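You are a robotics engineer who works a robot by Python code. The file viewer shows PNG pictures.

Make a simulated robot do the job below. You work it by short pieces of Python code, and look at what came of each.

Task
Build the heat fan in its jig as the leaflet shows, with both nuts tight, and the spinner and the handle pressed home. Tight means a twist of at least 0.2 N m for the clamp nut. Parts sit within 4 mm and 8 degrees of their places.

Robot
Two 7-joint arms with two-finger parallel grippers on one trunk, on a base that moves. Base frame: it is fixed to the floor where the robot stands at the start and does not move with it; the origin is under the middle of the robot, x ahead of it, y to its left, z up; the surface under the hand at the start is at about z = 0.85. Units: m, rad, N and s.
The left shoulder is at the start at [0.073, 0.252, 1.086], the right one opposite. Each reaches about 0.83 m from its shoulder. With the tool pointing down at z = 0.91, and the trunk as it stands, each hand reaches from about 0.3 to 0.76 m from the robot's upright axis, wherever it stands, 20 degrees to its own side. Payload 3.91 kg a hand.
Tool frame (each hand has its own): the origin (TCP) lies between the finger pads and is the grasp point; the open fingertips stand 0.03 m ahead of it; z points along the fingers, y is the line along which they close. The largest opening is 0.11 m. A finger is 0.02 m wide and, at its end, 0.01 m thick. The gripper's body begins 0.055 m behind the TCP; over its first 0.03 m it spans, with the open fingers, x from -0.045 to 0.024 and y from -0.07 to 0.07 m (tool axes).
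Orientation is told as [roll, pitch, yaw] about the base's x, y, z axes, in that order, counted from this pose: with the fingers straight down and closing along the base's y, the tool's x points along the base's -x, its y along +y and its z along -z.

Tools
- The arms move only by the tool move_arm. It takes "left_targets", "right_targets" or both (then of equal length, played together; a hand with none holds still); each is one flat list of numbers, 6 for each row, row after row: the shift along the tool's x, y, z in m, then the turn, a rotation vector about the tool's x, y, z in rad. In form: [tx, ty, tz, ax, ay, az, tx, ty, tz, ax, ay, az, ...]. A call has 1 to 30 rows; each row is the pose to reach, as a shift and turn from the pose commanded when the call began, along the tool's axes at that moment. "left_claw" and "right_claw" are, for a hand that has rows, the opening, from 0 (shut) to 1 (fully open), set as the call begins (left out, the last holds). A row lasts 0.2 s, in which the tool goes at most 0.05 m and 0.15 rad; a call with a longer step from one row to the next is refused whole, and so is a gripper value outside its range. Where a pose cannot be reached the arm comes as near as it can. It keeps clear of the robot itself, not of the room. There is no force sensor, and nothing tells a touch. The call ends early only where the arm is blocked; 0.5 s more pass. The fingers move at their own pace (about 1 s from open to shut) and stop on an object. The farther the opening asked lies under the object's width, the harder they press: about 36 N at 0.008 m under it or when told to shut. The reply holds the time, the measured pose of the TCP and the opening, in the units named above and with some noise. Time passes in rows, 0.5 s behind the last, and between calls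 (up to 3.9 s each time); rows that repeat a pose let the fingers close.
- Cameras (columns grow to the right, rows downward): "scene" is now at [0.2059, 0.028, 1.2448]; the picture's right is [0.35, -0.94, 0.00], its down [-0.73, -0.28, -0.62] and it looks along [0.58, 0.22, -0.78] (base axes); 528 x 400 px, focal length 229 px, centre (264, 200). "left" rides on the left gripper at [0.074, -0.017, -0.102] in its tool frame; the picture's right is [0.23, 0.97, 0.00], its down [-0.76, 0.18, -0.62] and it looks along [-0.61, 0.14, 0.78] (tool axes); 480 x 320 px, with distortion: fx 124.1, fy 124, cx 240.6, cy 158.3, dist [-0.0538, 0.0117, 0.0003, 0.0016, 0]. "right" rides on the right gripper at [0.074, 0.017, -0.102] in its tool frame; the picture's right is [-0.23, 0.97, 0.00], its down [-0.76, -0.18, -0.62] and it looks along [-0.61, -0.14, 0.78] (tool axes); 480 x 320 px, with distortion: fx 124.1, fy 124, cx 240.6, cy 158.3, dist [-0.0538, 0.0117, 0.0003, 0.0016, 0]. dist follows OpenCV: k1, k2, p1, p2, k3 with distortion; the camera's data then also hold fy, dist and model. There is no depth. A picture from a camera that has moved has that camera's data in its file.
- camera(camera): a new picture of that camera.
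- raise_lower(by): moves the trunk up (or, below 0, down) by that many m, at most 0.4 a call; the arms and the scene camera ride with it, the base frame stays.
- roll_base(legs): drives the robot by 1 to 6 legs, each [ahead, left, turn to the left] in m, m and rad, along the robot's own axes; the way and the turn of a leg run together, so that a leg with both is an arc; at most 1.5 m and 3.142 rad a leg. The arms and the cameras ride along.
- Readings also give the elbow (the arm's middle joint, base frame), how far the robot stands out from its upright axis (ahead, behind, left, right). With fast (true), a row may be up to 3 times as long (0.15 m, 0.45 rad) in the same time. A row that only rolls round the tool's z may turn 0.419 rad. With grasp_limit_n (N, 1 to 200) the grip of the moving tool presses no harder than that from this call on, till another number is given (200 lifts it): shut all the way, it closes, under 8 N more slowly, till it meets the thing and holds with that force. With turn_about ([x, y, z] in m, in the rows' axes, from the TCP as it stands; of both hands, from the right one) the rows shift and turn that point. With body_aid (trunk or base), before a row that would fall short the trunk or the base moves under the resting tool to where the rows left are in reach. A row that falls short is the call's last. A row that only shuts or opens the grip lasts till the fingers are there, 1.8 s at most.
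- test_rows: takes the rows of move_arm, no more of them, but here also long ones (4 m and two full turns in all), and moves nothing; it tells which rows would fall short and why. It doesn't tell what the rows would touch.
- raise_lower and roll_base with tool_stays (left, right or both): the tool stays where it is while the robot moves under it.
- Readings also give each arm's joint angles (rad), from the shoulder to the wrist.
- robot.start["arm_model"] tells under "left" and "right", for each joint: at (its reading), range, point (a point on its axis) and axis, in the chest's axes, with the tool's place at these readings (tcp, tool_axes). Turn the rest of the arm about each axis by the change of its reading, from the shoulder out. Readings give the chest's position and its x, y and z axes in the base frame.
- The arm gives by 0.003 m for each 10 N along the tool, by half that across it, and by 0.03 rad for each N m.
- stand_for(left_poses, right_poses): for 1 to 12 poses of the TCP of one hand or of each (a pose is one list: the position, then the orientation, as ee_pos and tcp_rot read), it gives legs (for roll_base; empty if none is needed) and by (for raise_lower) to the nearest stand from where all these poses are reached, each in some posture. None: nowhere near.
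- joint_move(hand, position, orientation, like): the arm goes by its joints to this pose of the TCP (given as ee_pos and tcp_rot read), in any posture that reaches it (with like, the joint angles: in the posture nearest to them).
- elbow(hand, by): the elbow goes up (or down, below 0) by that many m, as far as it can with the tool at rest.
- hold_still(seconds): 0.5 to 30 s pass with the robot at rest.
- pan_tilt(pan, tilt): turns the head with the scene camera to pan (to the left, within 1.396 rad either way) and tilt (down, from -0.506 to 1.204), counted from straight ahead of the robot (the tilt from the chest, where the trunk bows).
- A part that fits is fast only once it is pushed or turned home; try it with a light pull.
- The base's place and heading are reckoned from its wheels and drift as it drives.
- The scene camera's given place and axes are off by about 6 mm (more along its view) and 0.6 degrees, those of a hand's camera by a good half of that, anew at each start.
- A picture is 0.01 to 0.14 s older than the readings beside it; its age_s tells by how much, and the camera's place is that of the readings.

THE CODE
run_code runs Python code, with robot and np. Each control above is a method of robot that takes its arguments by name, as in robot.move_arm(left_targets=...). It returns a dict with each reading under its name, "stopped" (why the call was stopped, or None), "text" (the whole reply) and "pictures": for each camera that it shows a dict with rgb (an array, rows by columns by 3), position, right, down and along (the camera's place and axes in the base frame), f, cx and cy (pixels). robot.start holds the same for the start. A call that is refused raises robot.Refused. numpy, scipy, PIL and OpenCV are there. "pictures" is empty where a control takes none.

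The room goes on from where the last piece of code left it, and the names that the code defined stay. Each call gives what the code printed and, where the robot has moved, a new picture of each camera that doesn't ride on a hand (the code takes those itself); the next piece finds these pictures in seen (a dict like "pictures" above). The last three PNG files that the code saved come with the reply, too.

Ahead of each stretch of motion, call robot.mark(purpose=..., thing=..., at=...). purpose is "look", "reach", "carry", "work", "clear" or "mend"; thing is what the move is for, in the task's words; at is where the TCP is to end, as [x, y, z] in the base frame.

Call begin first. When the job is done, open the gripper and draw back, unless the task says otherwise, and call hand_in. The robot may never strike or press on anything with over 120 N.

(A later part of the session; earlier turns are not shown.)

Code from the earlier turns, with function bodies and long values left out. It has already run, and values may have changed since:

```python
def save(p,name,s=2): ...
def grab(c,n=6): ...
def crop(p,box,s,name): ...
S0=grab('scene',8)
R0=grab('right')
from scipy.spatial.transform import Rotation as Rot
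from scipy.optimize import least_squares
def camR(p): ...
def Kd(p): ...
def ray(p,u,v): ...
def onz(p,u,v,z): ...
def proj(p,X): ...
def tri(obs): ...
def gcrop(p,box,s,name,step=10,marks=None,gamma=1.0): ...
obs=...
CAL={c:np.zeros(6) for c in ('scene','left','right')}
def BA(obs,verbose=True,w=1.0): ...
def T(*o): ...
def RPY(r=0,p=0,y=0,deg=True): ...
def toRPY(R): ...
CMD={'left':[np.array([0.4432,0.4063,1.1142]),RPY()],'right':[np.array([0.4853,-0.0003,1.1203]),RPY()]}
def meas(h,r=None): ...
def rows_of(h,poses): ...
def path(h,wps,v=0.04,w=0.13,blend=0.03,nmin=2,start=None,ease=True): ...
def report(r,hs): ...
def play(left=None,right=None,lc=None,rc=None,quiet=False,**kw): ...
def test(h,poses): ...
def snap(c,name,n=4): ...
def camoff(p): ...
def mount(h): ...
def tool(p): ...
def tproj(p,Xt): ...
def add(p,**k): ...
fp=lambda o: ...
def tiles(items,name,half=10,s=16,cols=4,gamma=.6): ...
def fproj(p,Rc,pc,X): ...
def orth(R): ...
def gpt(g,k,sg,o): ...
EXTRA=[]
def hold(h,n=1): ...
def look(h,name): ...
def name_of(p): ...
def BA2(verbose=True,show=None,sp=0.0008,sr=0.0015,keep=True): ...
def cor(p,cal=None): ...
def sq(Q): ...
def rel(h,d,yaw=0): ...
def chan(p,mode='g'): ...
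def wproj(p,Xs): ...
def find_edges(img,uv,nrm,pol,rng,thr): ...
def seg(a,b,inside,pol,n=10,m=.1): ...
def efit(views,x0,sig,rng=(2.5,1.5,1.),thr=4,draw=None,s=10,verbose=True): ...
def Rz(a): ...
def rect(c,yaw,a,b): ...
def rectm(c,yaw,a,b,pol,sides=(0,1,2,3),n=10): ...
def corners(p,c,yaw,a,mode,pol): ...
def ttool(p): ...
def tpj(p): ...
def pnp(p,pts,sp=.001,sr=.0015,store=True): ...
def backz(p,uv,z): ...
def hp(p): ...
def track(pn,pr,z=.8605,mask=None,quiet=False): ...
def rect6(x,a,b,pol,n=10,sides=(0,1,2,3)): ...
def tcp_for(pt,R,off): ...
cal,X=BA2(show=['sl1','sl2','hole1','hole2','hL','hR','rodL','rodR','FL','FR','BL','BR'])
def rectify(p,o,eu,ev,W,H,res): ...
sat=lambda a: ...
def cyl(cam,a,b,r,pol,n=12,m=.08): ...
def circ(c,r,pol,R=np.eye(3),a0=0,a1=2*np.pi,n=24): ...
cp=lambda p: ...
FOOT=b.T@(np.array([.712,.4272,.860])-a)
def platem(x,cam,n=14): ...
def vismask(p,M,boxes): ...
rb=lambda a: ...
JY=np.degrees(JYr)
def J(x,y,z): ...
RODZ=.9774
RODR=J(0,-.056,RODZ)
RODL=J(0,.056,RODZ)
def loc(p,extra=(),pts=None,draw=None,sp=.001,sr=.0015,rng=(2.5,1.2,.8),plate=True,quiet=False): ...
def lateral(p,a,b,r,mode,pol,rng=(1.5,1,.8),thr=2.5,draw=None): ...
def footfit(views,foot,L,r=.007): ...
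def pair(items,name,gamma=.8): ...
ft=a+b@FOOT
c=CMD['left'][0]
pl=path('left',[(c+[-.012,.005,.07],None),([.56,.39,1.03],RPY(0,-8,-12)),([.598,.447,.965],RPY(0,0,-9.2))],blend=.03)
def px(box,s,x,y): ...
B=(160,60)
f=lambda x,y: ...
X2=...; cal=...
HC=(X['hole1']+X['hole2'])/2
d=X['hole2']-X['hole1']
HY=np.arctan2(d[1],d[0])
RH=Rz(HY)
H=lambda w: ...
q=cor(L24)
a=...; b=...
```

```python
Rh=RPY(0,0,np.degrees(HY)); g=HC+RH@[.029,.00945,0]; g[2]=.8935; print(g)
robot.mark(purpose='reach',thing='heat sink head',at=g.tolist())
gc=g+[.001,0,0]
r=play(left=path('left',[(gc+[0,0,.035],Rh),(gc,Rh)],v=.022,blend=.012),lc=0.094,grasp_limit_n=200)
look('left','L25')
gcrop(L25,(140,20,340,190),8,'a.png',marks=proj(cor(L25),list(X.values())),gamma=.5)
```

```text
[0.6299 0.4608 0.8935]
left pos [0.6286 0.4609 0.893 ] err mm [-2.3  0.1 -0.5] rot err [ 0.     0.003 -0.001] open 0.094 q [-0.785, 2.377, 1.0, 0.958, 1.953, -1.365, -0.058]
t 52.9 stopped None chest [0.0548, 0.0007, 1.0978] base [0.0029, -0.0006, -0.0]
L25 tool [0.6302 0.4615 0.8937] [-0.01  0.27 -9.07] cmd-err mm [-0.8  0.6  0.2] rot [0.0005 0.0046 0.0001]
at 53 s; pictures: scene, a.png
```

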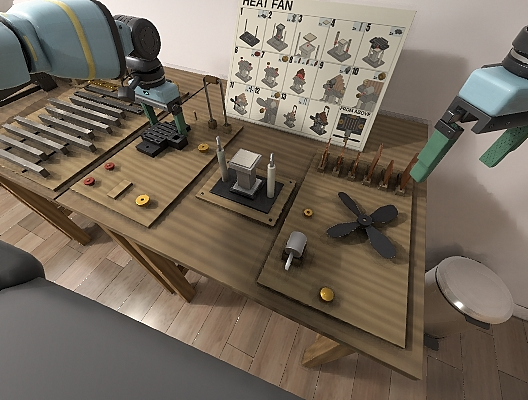

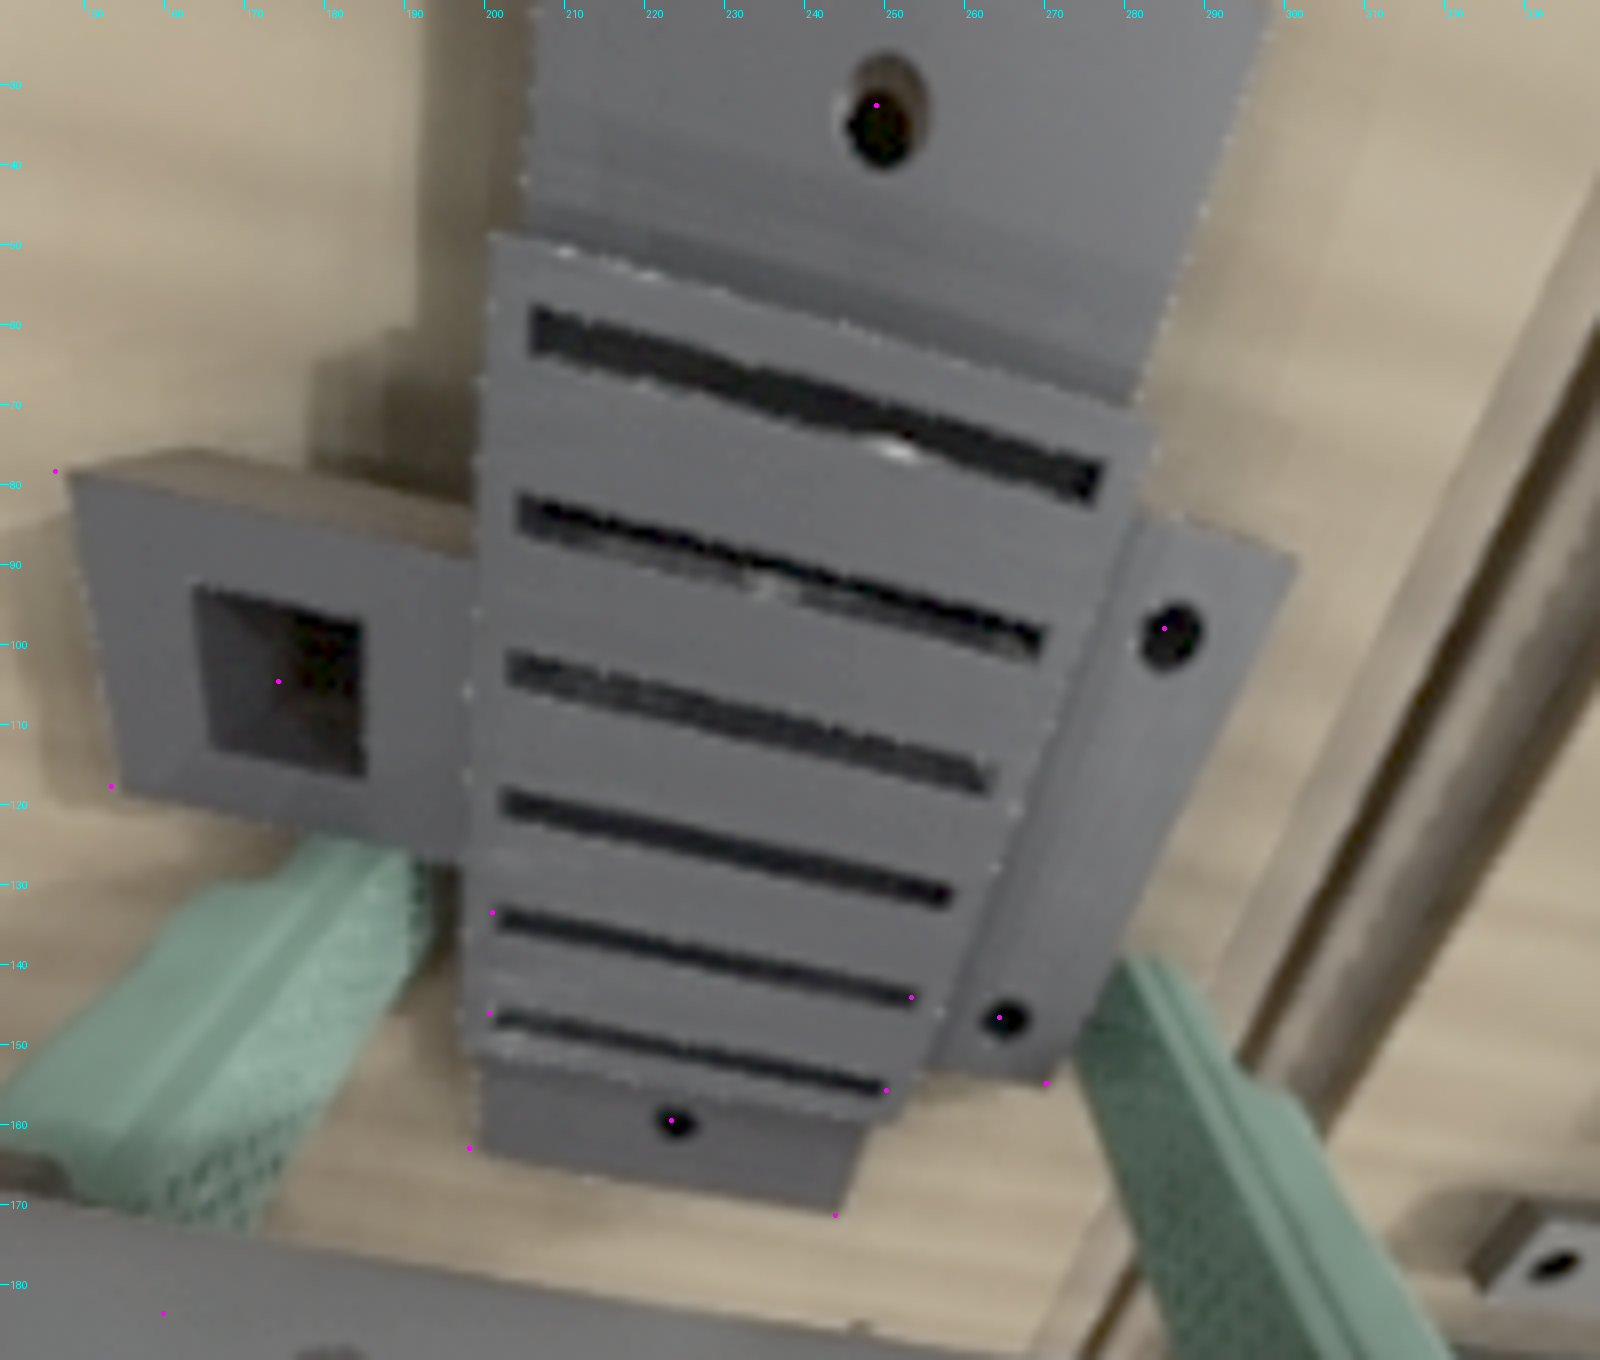

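```python
f=lambda x,y:px((140,20),8,x,y)
pnp(L25,dict(hole1=f(886,110),hole2=f(676,1123),hh1=f(1171,637),hh2=f(1006,1019),sock=f(283,682),bo1=f(65,472),bo2=f(120,792),s5a=f(497,914),s5b=f(914,998),s6a=f(492,1016),s6b=f(888,1090),ear3=f(838,1217),ear4=f(476,1152)))
r=play(left=hold('left'),lc=0.0)
look('left','L26')
gcrop(L26,(140,20,340,190),8,'a.png',marks=proj(cor(L25),list(X.values())),gamma=.5)
```

```text
L25 shift [-0.2 -0.6 -0. ] [-0.0005  0.0001  0.0011] {'hole1': (-0.2, 0.1), 'hole2': (-0.0, -0.1), 'hh1': (-0.1, -0.7), 'hh2': (-0.2, 0.1), 'sock': (0.3, 0.2), 'bo1': (-0.2, 0.2), 'bo2': (-0.3, -0.5), 's5a': (0.2, -0.0), 's5b': (0.2, 0.2), 's6a': (0.3, -0.1), 's6b': (0.3, 0.3), 'ear3': (0.1, -0.0), 'ear4': (-0.3, -0.3)}
  true tool [0.6299 0.4609 0.8936] [-0.04  0.27 -9.01] minus cmd [-1.   0.   0.1]
left pos [0.6284 0.4608 0.8933] err mm [-2.5 -0.  -0.2] rot err [ 0.     0.003 -0.001] open 0.078 q [-0.784, 2.375, 0.998, 0.963, 1.951, -1.363, -0.056]
t 53.9 stopped None chest [0.0548, 0.0007, 1.0978] base [0.0029, -0.0006, -0.0]
L26 tool [0.6299 0.4614 0.8939] [ 0.04  0.21 -9.12] cmd-err mm [-1.   0.6  0.4] rot [ 0.0013  0.0036 -0.0008]
at 54 s; pictures: scene, a.png
```

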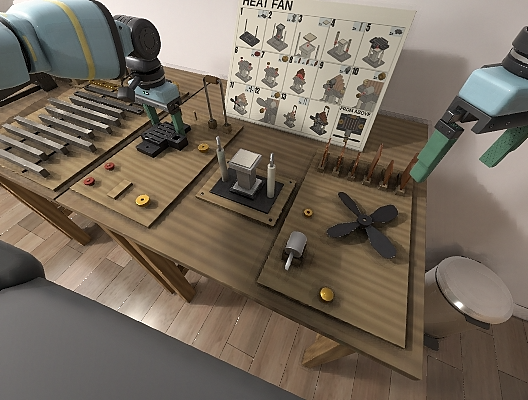

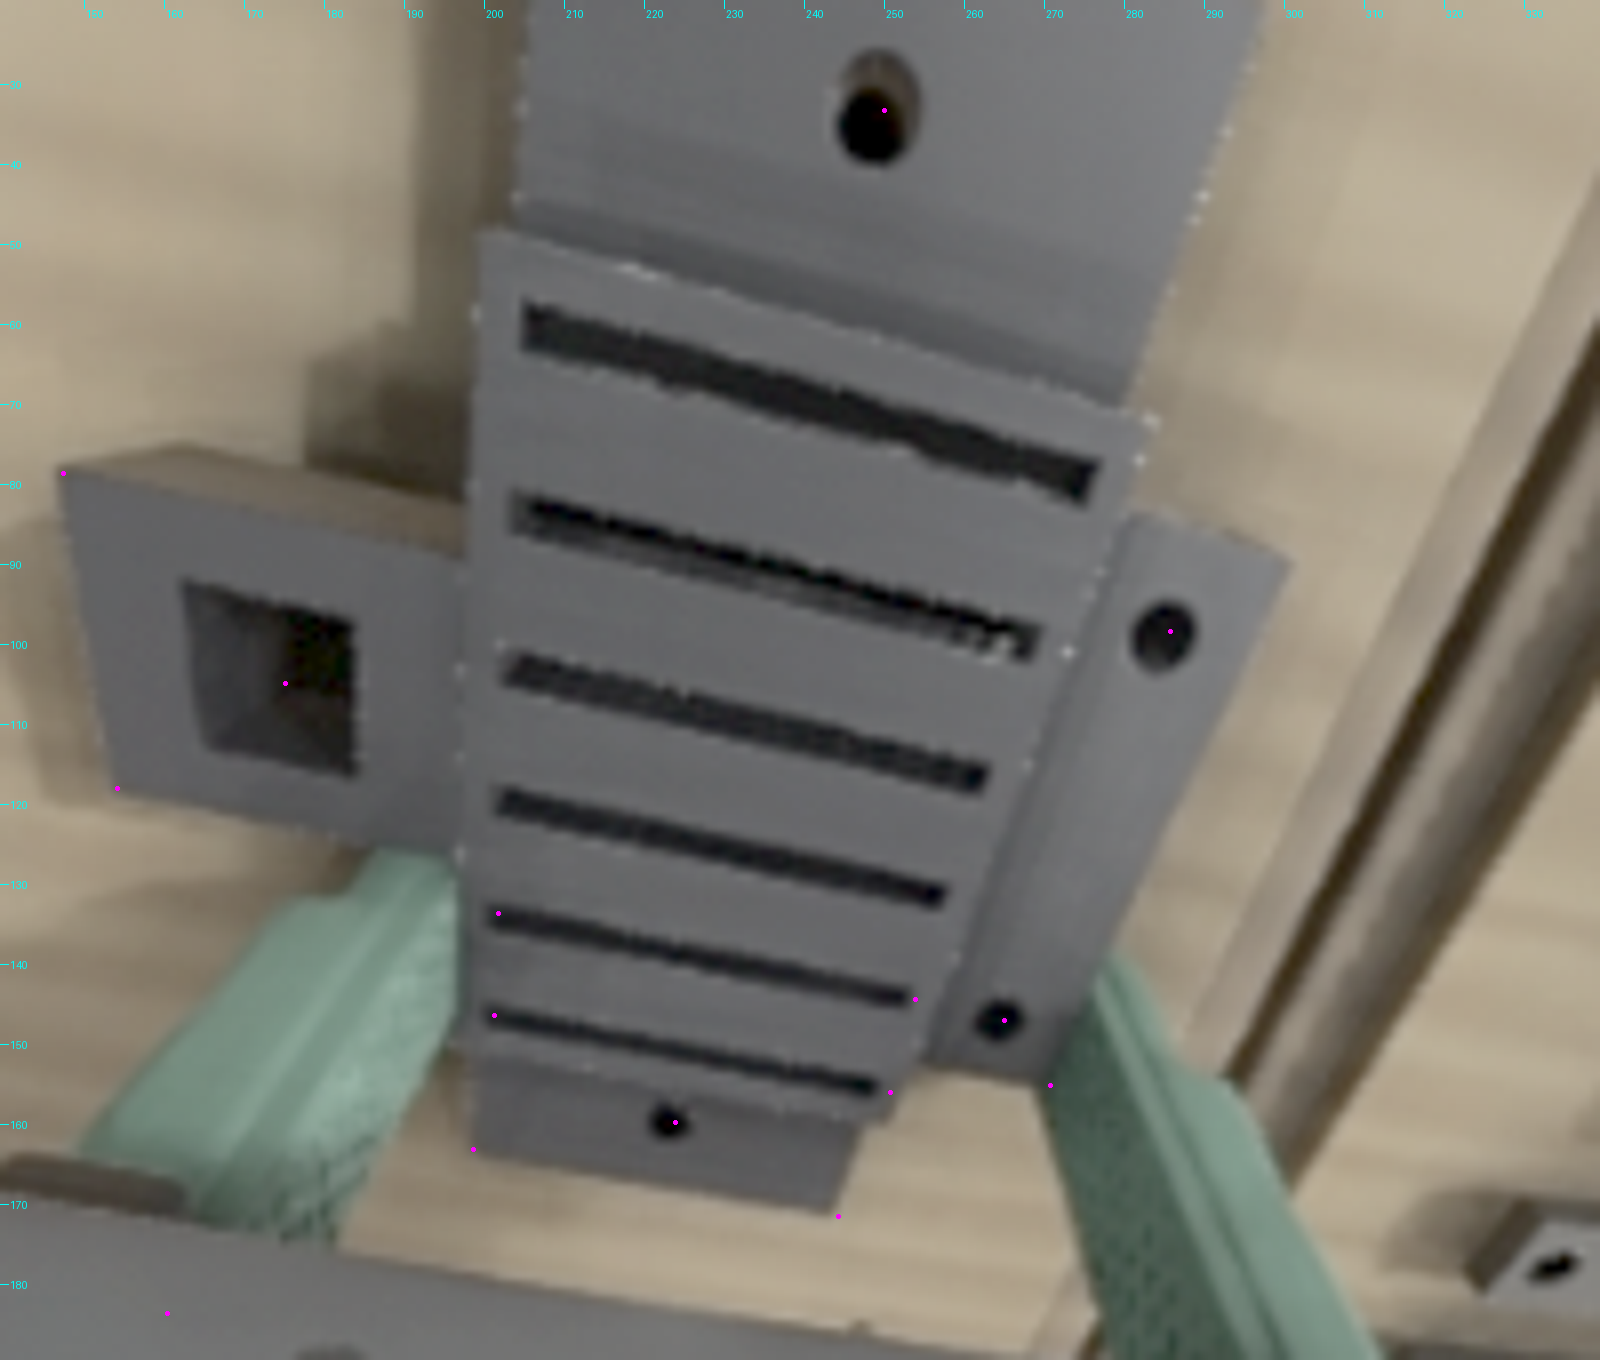

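```python
a,b=ttool(L25); HP={k:b.T@(X[k]-a)+[0,-.00072,0] for k in ('hole1','hole2','hh1','hh2','sock')}; print(HP)
mid=(HP['hole1']+HP['hole2'])/2; dv=HP['hole2']-HP['hole1']; print(mid,dv)
Rp=RPY(0,0,JY-90-np.degrees(np.arctan2(dv[1],-dv[0])))
h=tcp_for(J(0,0,RODZ+.008+.015),Rp,mid); print(h); c=CMD['left'][0]
pl=path('left',[(c+[0,0,.03],None),([.585,.42,1.0],RPY(0,0,-25)),([.55,.30,1.045],RPY(0,0,-62)),([h[0],h[1],1.05],Rp),(h,Rp)],blend=.025,v=.032,w=.12)
print(len(pl));test('left',pl)
```

```text
{'hole1': array([ 0.0848, -0.0101,  0.0192]), 'hole2': array([-0.0269, -0.0102,  0.0185]), 'hh1': array([0.0533, 0.0282, 0.0119]), 'hh2': array([0.0053, 0.028 , 0.0117]), 'sock': array([ 0.0289, -0.058 ,  0.0093])}
[ 0.0289 -0.0102  0.0188] [-0.1117 -0.0001 -0.0006]
[0.5237 0.1522 1.0192]
17
every row is in reach
at 54 s; pictures: scene
```

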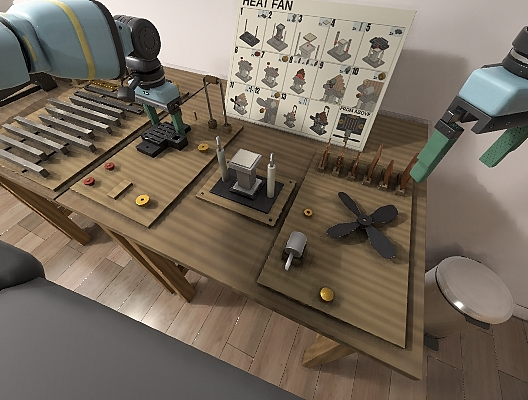

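```python
robot.mark(purpose='carry',thing='heat sink head',at=(h-[0,0,.038]).tolist())
r=play(left=pl)
look('left','L27');snap('scene','S27');snap('right','R27')
loc(S27);loc(R27)
gcrop(L27,(120,0,360,190),7,'a.png',marks=proj(cor(L27),list(X.values())),gamma=.5)
pair([(S27,(190,105,300,220),8),(R27,(325,125,420,220),8)],'b.png',gamma=.6)
```

```text
left pos [0.5239 0.1539 1.0172] err mm [ 0.2  1.7 -2. ] rot err [-0.    -0.001  0.004] open 0.078 q [-0.731, 2.559, 1.529, 1.662, 1.831, -1.67, -0.559]
t 58.0 stopped None chest [0.0564, -0.0004, 1.0948] base [0.0029, -0.0006, -0.0]
L27 tool [0.5225 0.154  1.0175] [ -0.02   0.1  -94.24] cmd-err mm [-1.2  1.8 -1.8] rot [0.0018 0.0003 0.0036]
S27 shift [0.2 0.1 0.2] [ 0.0008  0.0003 -0.0009] n [64] med px 0.07 
R27 shift [-0.2  0.9 -0.3] [-0.      0.0004 -0.0005] n [61] med px 0.08 
  true tool [ 0.529  -0.1393  1.0398] [-0.01  0.04 34.9 ] minus cmd [-0.2  1.7 -0.5]
at 58 s; pictures: scene, a.png, b.png
```

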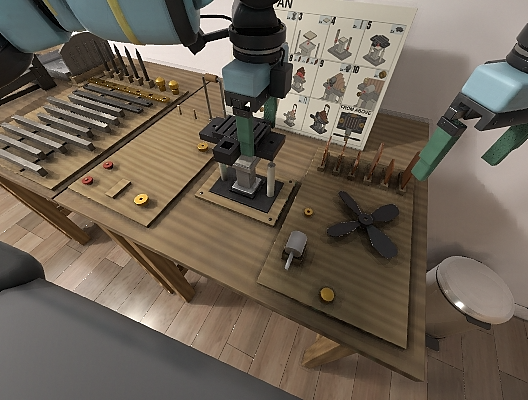

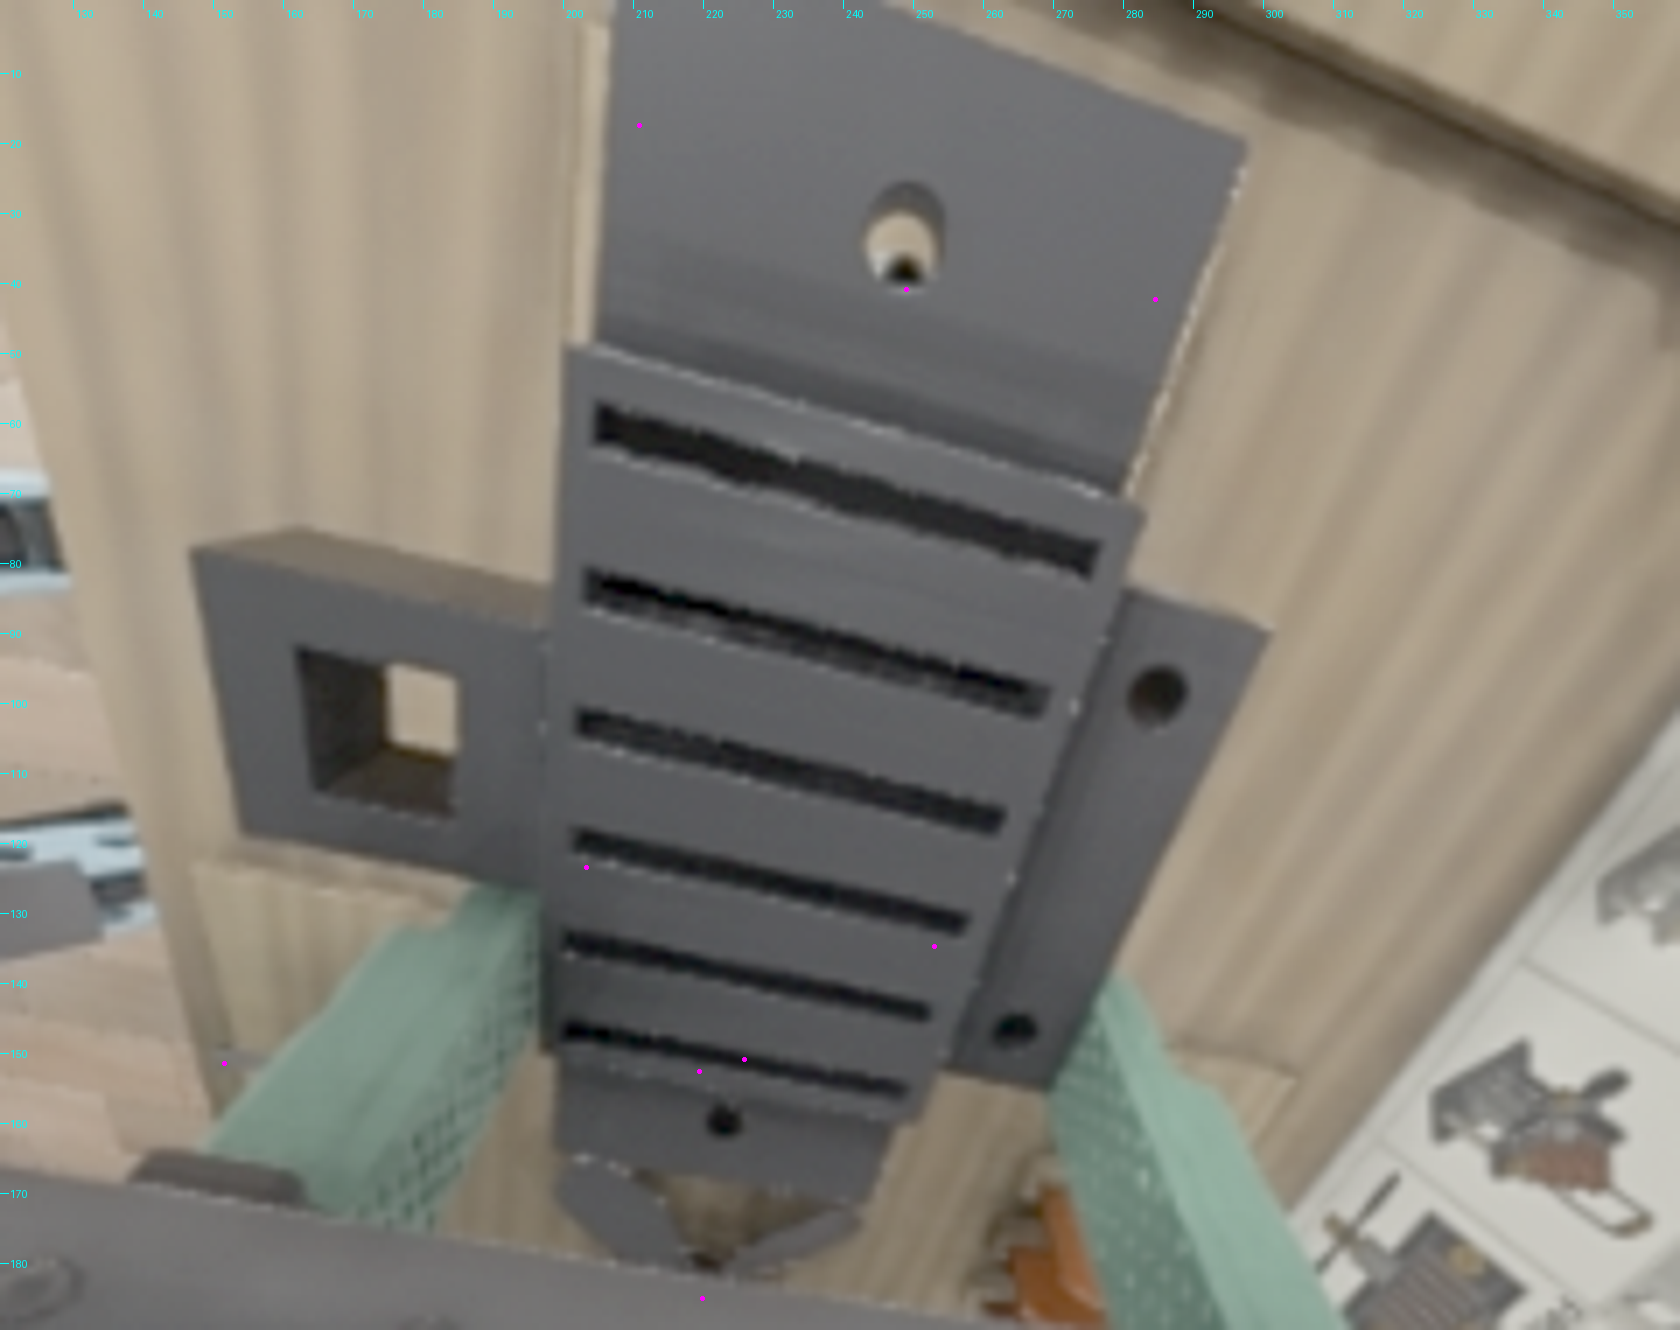

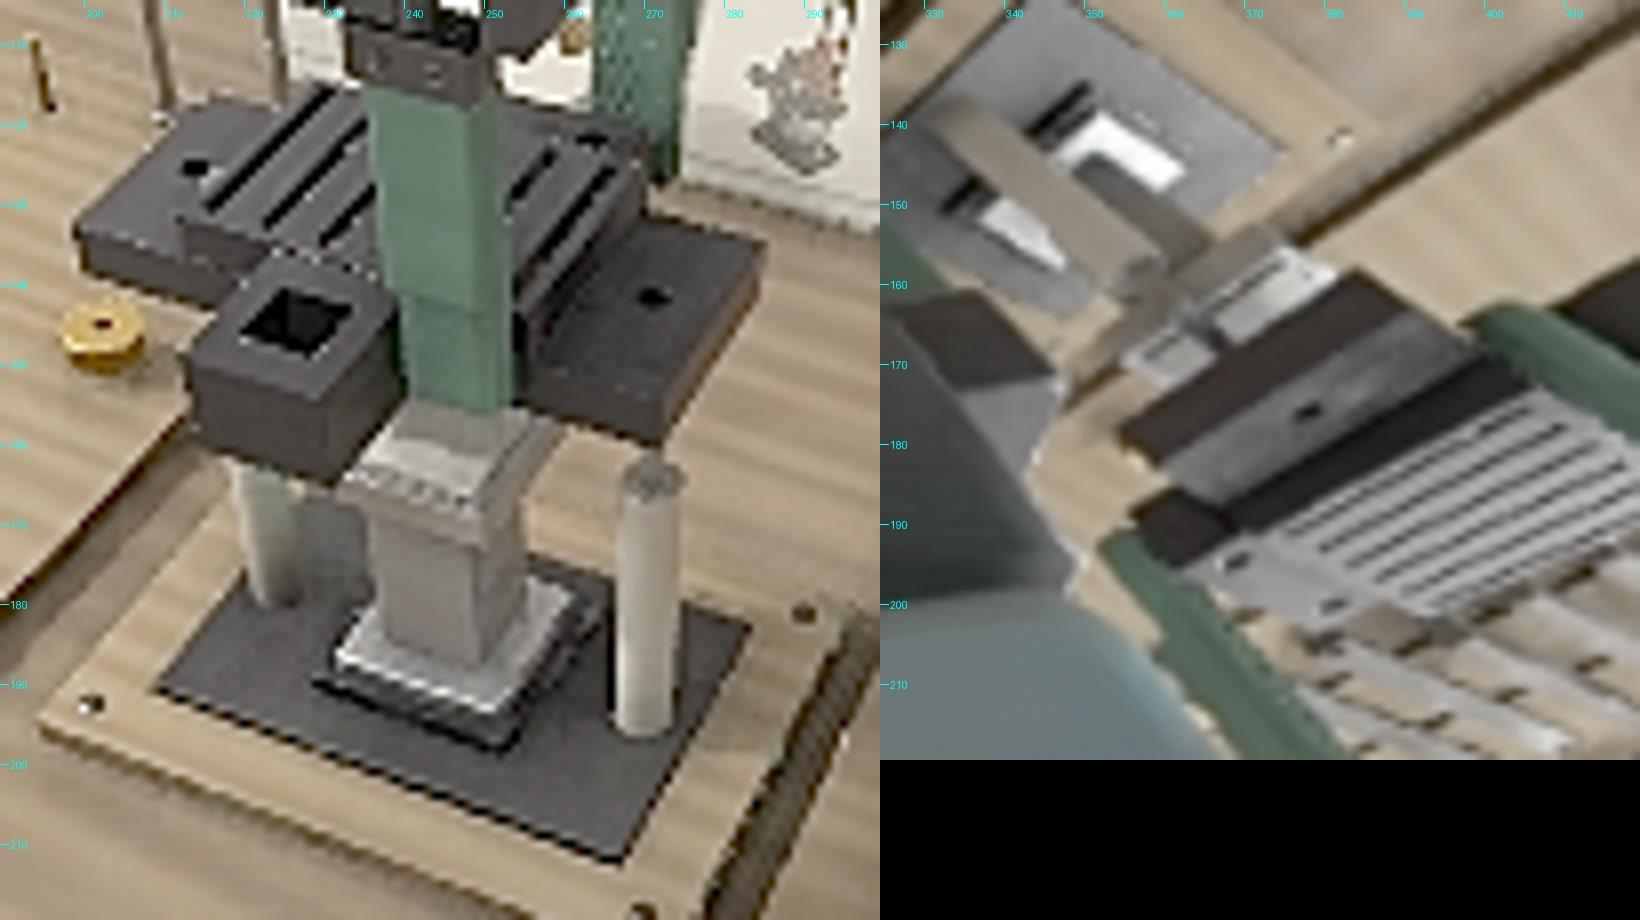

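```python
# head frame: a along holes (hole1->hole2), b toward the lug, z from the ear top
HM=dict(hole1=[-.056,0,0],hole2=[.056,0,0],sock=[0,-.0478,.01],hh1=[-.024,.0382,.007],hh2=[.024,.0382,.007],bo1=[-.0153,-.067,.01],bo2=[.0153,-.067,.01],e1=[-.0693,-.029,0],e4=[.0693,-.029,0],e3=[.0693,.029,0],e3b=[.0693,.029,-.015],e4b=[.0693,-.029,-.015])
def posefit(O,x0,sig,M):
    def res(x): 
        R=Rot.from_euler('xyz',x[3:]).as_matrix(); return np.concatenate([(wproj(p,np.array([M[k] for k in d])@R.T+x[:3])-np.array(list(d.values()))).ravel() for p,d in O])
    s=least_squares(lambda x:np.r_[res(x)/.25,(x-x0)/sig],x0,x_scale=sig,loss='soft_l1',f_scale=1.5); print(np.round(res(s.x),1)); return s.x
def headrep(x):
    R=Rot.from_euler('xyz',x[3:]).as_matrix()
    for k,rod in (('hole1',RODL),('hole2',RODR)): print(k,'bottom minus rod top mm',np.round((R@(np.array(HM[k])-[0,0,.015])+x[:3]-rod)*1e3,2))
    print('tilt',x[3:5],'yaw',np.degrees(x[5])-JY+90)
a,b=tool(L27); x0=np.r_[a+b@mid,0,0,np.radians(JY-90)]
O=[(S27,dict(hole1=(213.9,125.4),hole2=(271.1,141.5),sock=(226.5,144.6),hh2=(263.5,121.8),bo1=(212.4,149.1),bo2=(231.3,154.3),e1=(199,132.6),e3=(285.5,134.5),e4=(272.5,154.5))),(R27,dict(hole2=(378.1,176),hh2=(369.1,194.9),hh1=(381.1,200),e3b=(354.6,179.5),e4b=(383.6,158)))]
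x=posefit(O,x0,np.array([.002,.002,.001,.004,.004,.01]),HM); headrep(x)
for k,rod in (('hole1',RODL),('hole2',RODR)): print(k,'by hand',np.round((a+b@(HP[k]+[0,0,.015])-rod)*1e3,2))
tiles([(L27,248.8,36),(L26,248.8,36)],'a.png',half=14,s=24,gamma=.7)
print(wproj(L27,RODL),wproj(L27,circ(RODL,.003,1,n=4)[:,:3]))
```

```text
[ 0.4  0.3  0.5  0.3  0.5 -0.1  0.2 -0.1 -0.2 -0.1 -2.   0.1 -0.2  0.  -0.1 -0.2 -0.5 -0.2 -0.4  0.2  0.3  0.2  0.7  0.5 -1.8 -1.8 -0.1 -0.7]
hole1 bottom minus rod top mm [-0.36 -0.2   6.46]
hole2 bottom minus rod top mm [-0.18 -0.22  7.03]
tilt [-0.0026 -0.0051] yaw 0.09188652685695331
hole1 by hand [-1.53  1.7   6.06]
hole2 by hand [-1.1   1.97  6.49]
[[249.0327  41.077 ]] [[252.6512  41.8412]
 [249.7778  36.2233]
 [245.3948  40.3161]
 [248.3127  45.7694]]
at 58 s; pictures: a.png
```

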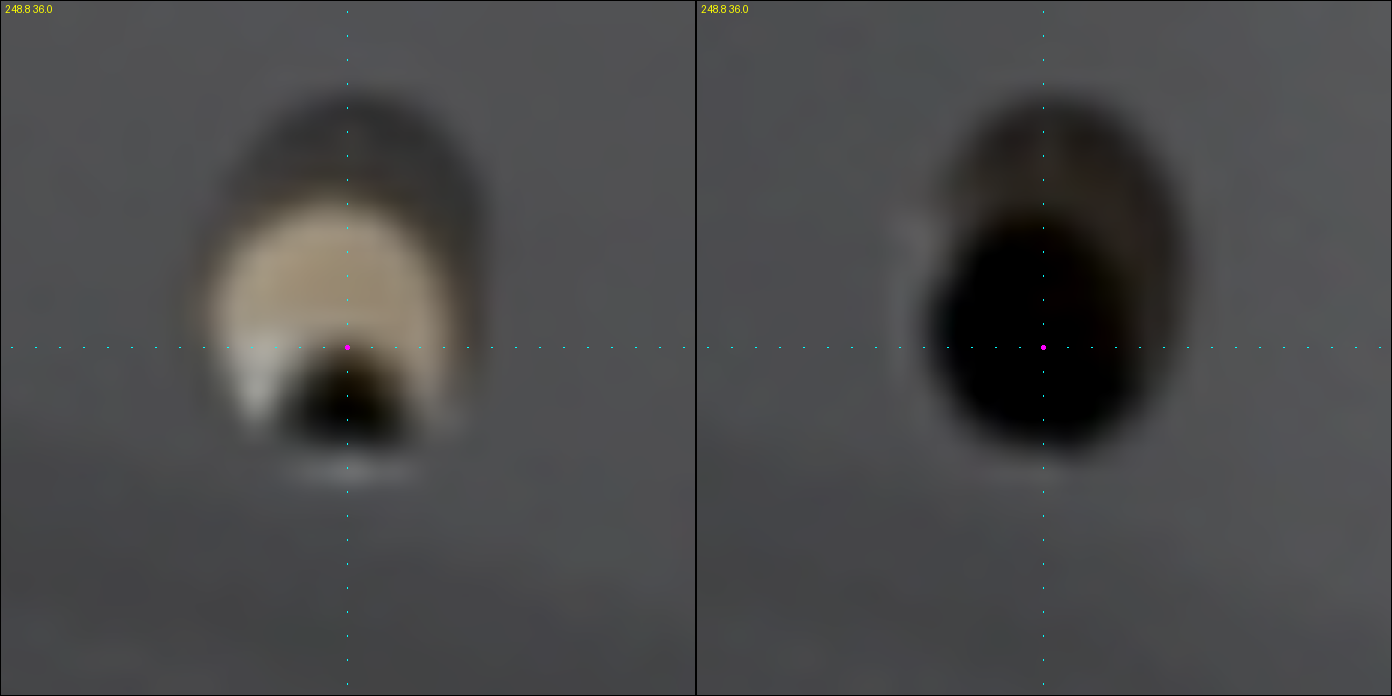

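```python
r=play(left=path('left',[rel('left',[.001,-.0014,-.0045],-.15)],v=.004))
look('left','L28');snap('scene','S28');snap('right','R28'); loc(S28);loc(R28)
a,b=tool(L28)
for k,rod in (('hole1',RODL),('hole2',RODR)): print(k,'by hand',np.round((a+b@(HP[k]+[0,0,.015])-rod)*1e3,2))
tiles([(L28,248.8,36),(L27,248.8,36)],'a.png',half=14,s=24,gamma=.7)
def vline(p,rod,z): return wproj(p,[rod[0],rod[1],z])[0]
zt=(a+b@mid)[2]
tiles([(S28,*vline(S28,RODL,zt)),(S28,*vline(S28,RODR,zt)),(R28,*vline(R28,RODR,zt))],'b.png',half=8,s=28,gamma=.6)
```

```text
left pos [0.5255 0.1531 1.0134] err mm [ 0.8  2.3 -1.3] rot err [-0.    -0.003  0.006] open 0.078 q [-0.714, 2.562, 1.491, 1.66, 1.843, -1.641, -0.565]
t 59.2 stopped None chest [0.0563, -0.0004, 1.0949] base [0.0029, -0.0006, -0.0]
L28 tool [0.525  0.1536 1.0145] [  0.02   0.01 -94.36] cmd-err mm [ 0.2  2.8 -0.2] rot [ 0.0001 -0.0004  0.0042]
S28 shift [0.  0.1 0.2] [ 0.0008 -0.     -0.0005] n [68] med px 0.08 
R28 shift [-0.3  0.6  0.1] [ 0.0003  0.0003 -0.0003] n [61] med px 0.05 
  true tool [ 0.5288 -0.1396  1.0401] [ 0.    0.03 34.9 ] minus cmd [-0.4  1.4 -0.2]
hole1 by hand [1.08 1.25 2.95]
hole2 by hand [1.28 1.54 3.56]
at 59 s; pictures: scene, a.png, b.png
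```

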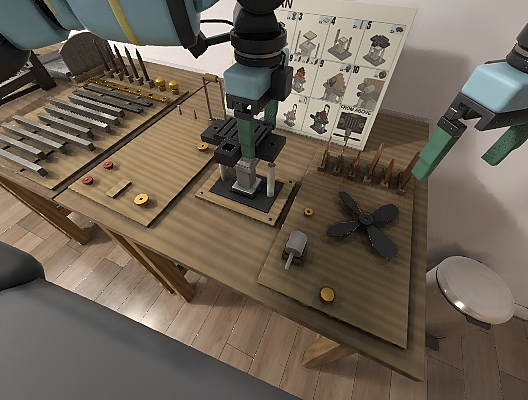

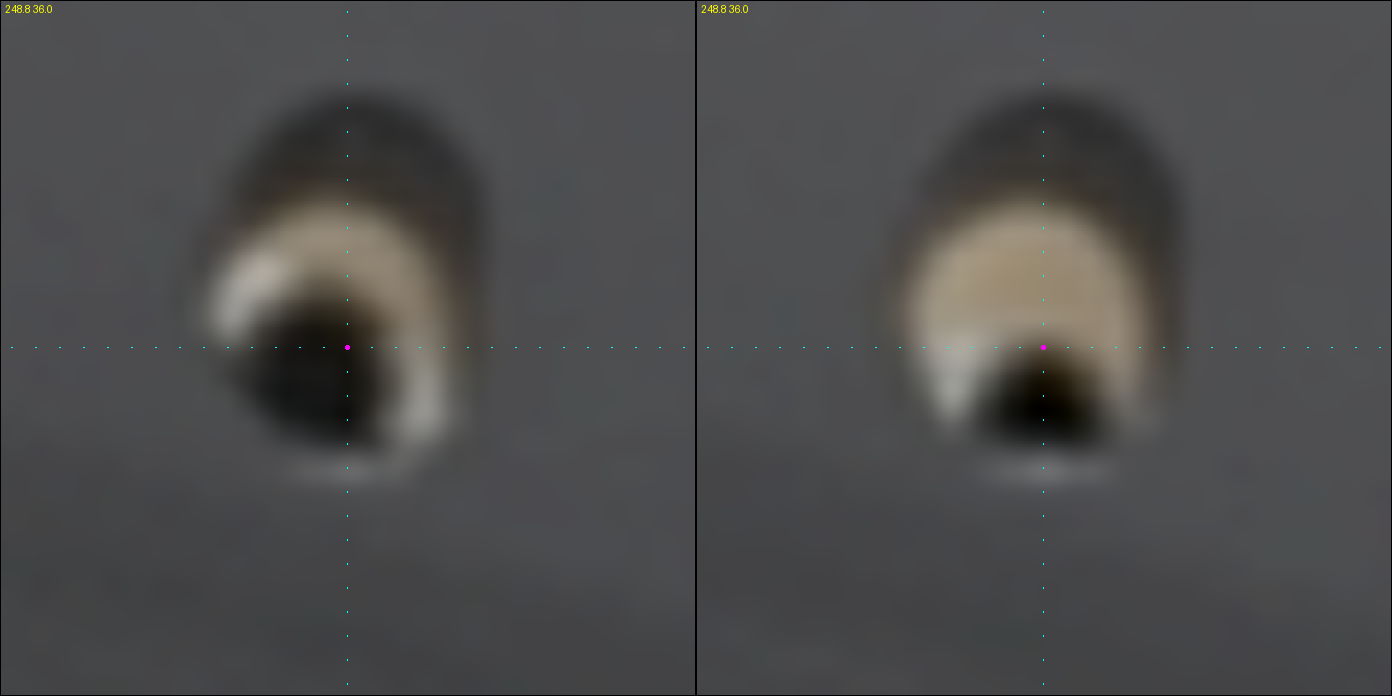

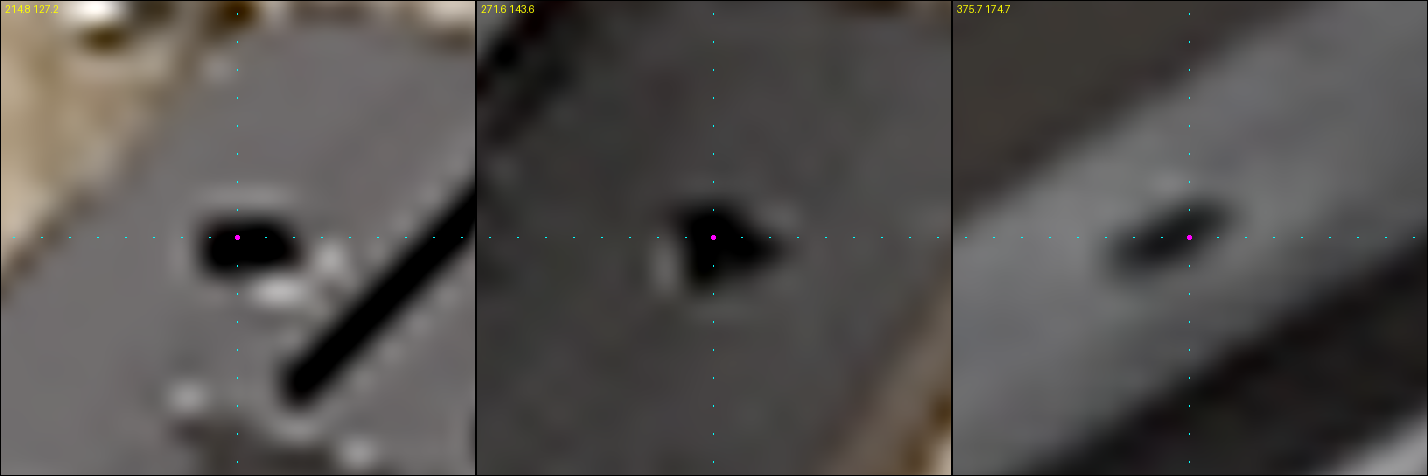

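```python
a=rel('left',[-.0009,-.0007,-.001])
r=play(left=path('left',[a,(a[0]+[0,0,-.006],None)],v=.003))
look('left','L29');snap('scene','S29');snap('right','R29'); loc(S29);loc(R29)
a,b=tool(L29)
for k,rod in (('hole1',RODL),('hole2',RODR)): print(k,'by hand',np.round((a+b@(HP[k]+[0,0,.015])-rod)*1e3,2))
tiles([(L29,248.8,36),(L28,248.8,36),(L29,223,159.5),(L28,223,159.5)],'a.png',half=14,s=14,gamma=.7)
zt=(a+b@mid)[2]
tiles([(S29,*vline(S29,RODL,zt)),(S29,*vline(S29,RODR,zt)),(R29,*vline(R29,RODR,zt))],'b.png',half=8,s=28,gamma=.6)
```

```text
left pos [0.5227 0.1523 1.007 ] err mm [-1.1  2.2 -0.7] rot err [ 0.001 -0.003  0.006] open 0.078 q [-0.803, 2.559, 1.553, 1.677, 1.778, -1.663, -0.545]
t 60.4 stopped None chest [0.0549, 0.0016, 1.1036] base [0.0029, -0.0006, -0.0]
L29 tool [0.5226 0.1527 1.0068] [  0.13   0.13 -94.37] cmd-err mm [-1.3  2.6 -1. ] rot [ 0.0022 -0.0025  0.004 ]
S29 shift [0.1 0.2 0.2] [ 0.0003 -0.0002 -0.0002] n [65] med px 0.05 
R29 shift [-0.1  0.8 -0. ] [ 0.      0.0003 -0.0006] n [61] med px 0.07 
  true tool [ 0.529  -0.1395  1.0394] [-0.    0.06 34.89] minus cmd [-0.2  1.5 -0.9]
hole1 by hand [-1.23  0.44 -4.61]
hole2 by hand [-1.05  0.72 -4.25]
at 60 s; pictures: scene, a.png, b.png
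```

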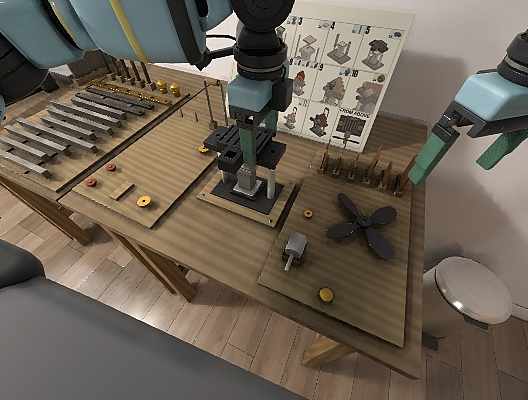

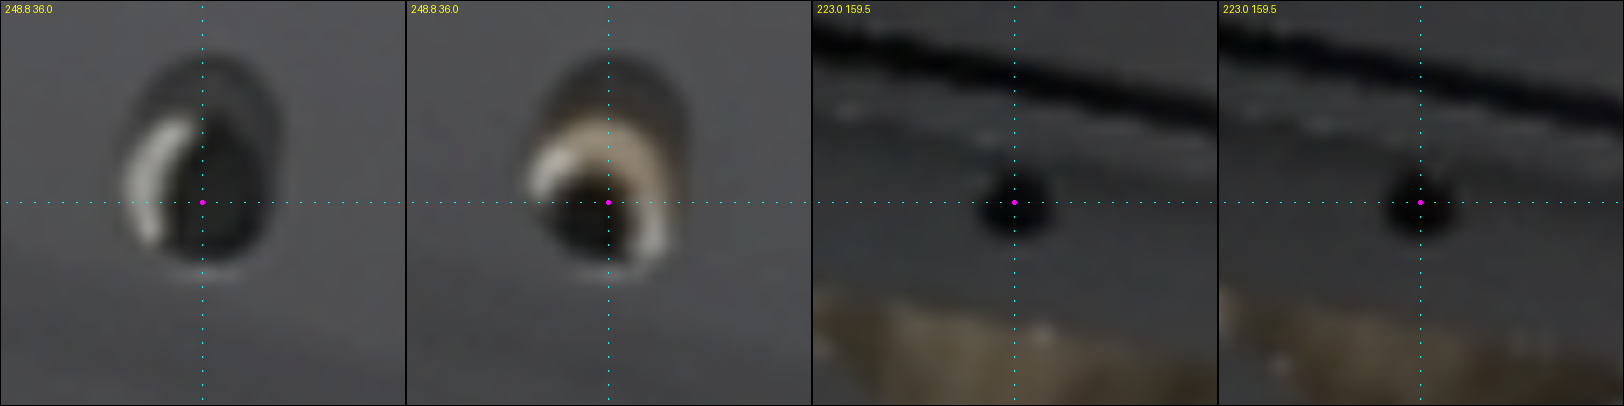

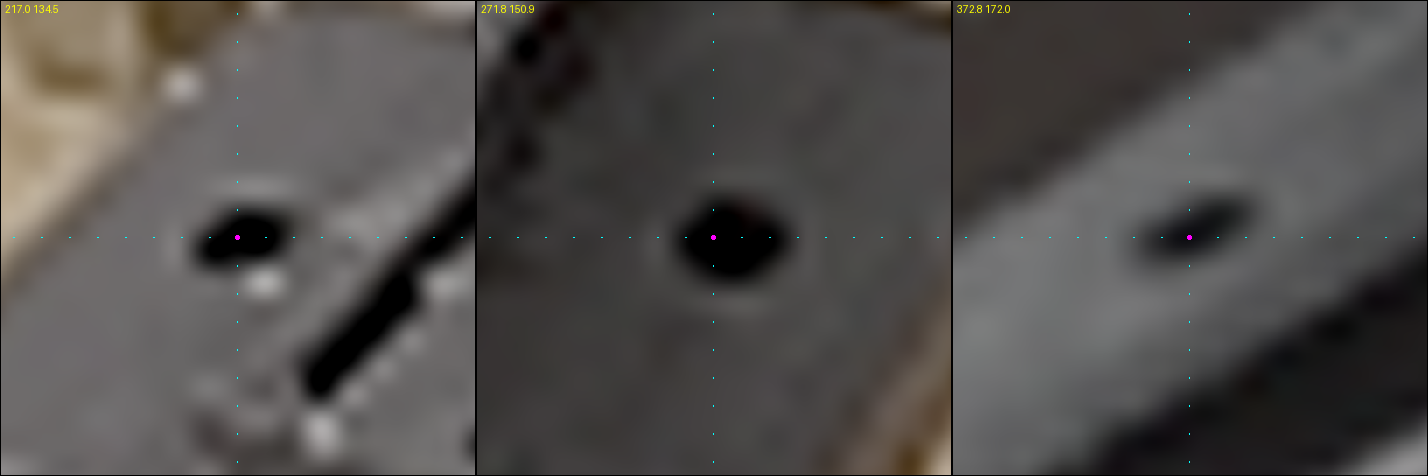

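```python
r=play(left=path('left',[rel('left',[.0007,0,-.008]),rel('left',[.0007,0,-.0265])],v=.007))
look('left','L30');snap('scene','S30');snap('right','R30'); loc(S30);loc(R30)
a,b=tool(L30)
for k,rod in (('hole1',RODL),('hole2',RODR)): print(k,'by hand',a+b@(HP[k]+[0,0,.015]))
gcrop(L30,(120,0,360,190),6,'a.png',gamma=.5)
pair([(S30,(190,105,300,220),8),(R30,(325,125,420,220),8)],'b.png',gamma=.6)
```

```text
left pos [0.5225 0.1529 0.9941] err mm [-2.   2.8 12.9] rot err [ 0.003 -0.005  0.003] open 0.078 q [-0.815, 2.559, 1.532, 1.681, 1.765, -1.637, -0.548]
t 61.7 stopped None chest [0.0529, 0.0009, 1.1039] base [0.0029, -0.0006, -0.0]
L30 tool [0.523  0.1526 0.9963] [  0.23   0.22 -94.34] cmd-err mm [-1.6  2.5 15. ] rot [ 0.0034 -0.0042  0.0046]
S30 shift [0.1 0.1 0.2] [ 0.0004  0.0001 -0.0005] n [61] med px 0.06 
R30 shift [ 0.4 -0.5 -0.1] [-0.0009 -0.0002 -0.0011] n [63] med px 0.08 
  true tool [ 0.5275 -0.1394  1.0405] [-0.02  0.03 34.94] minus cmd [-1.7  1.6  0.2]
hole1 by hand [0.5195 0.238  0.9624]
hole2 by hand [0.5109 0.1266 0.9626]
at 62 s; pictures: scene, a.png, b.png
```

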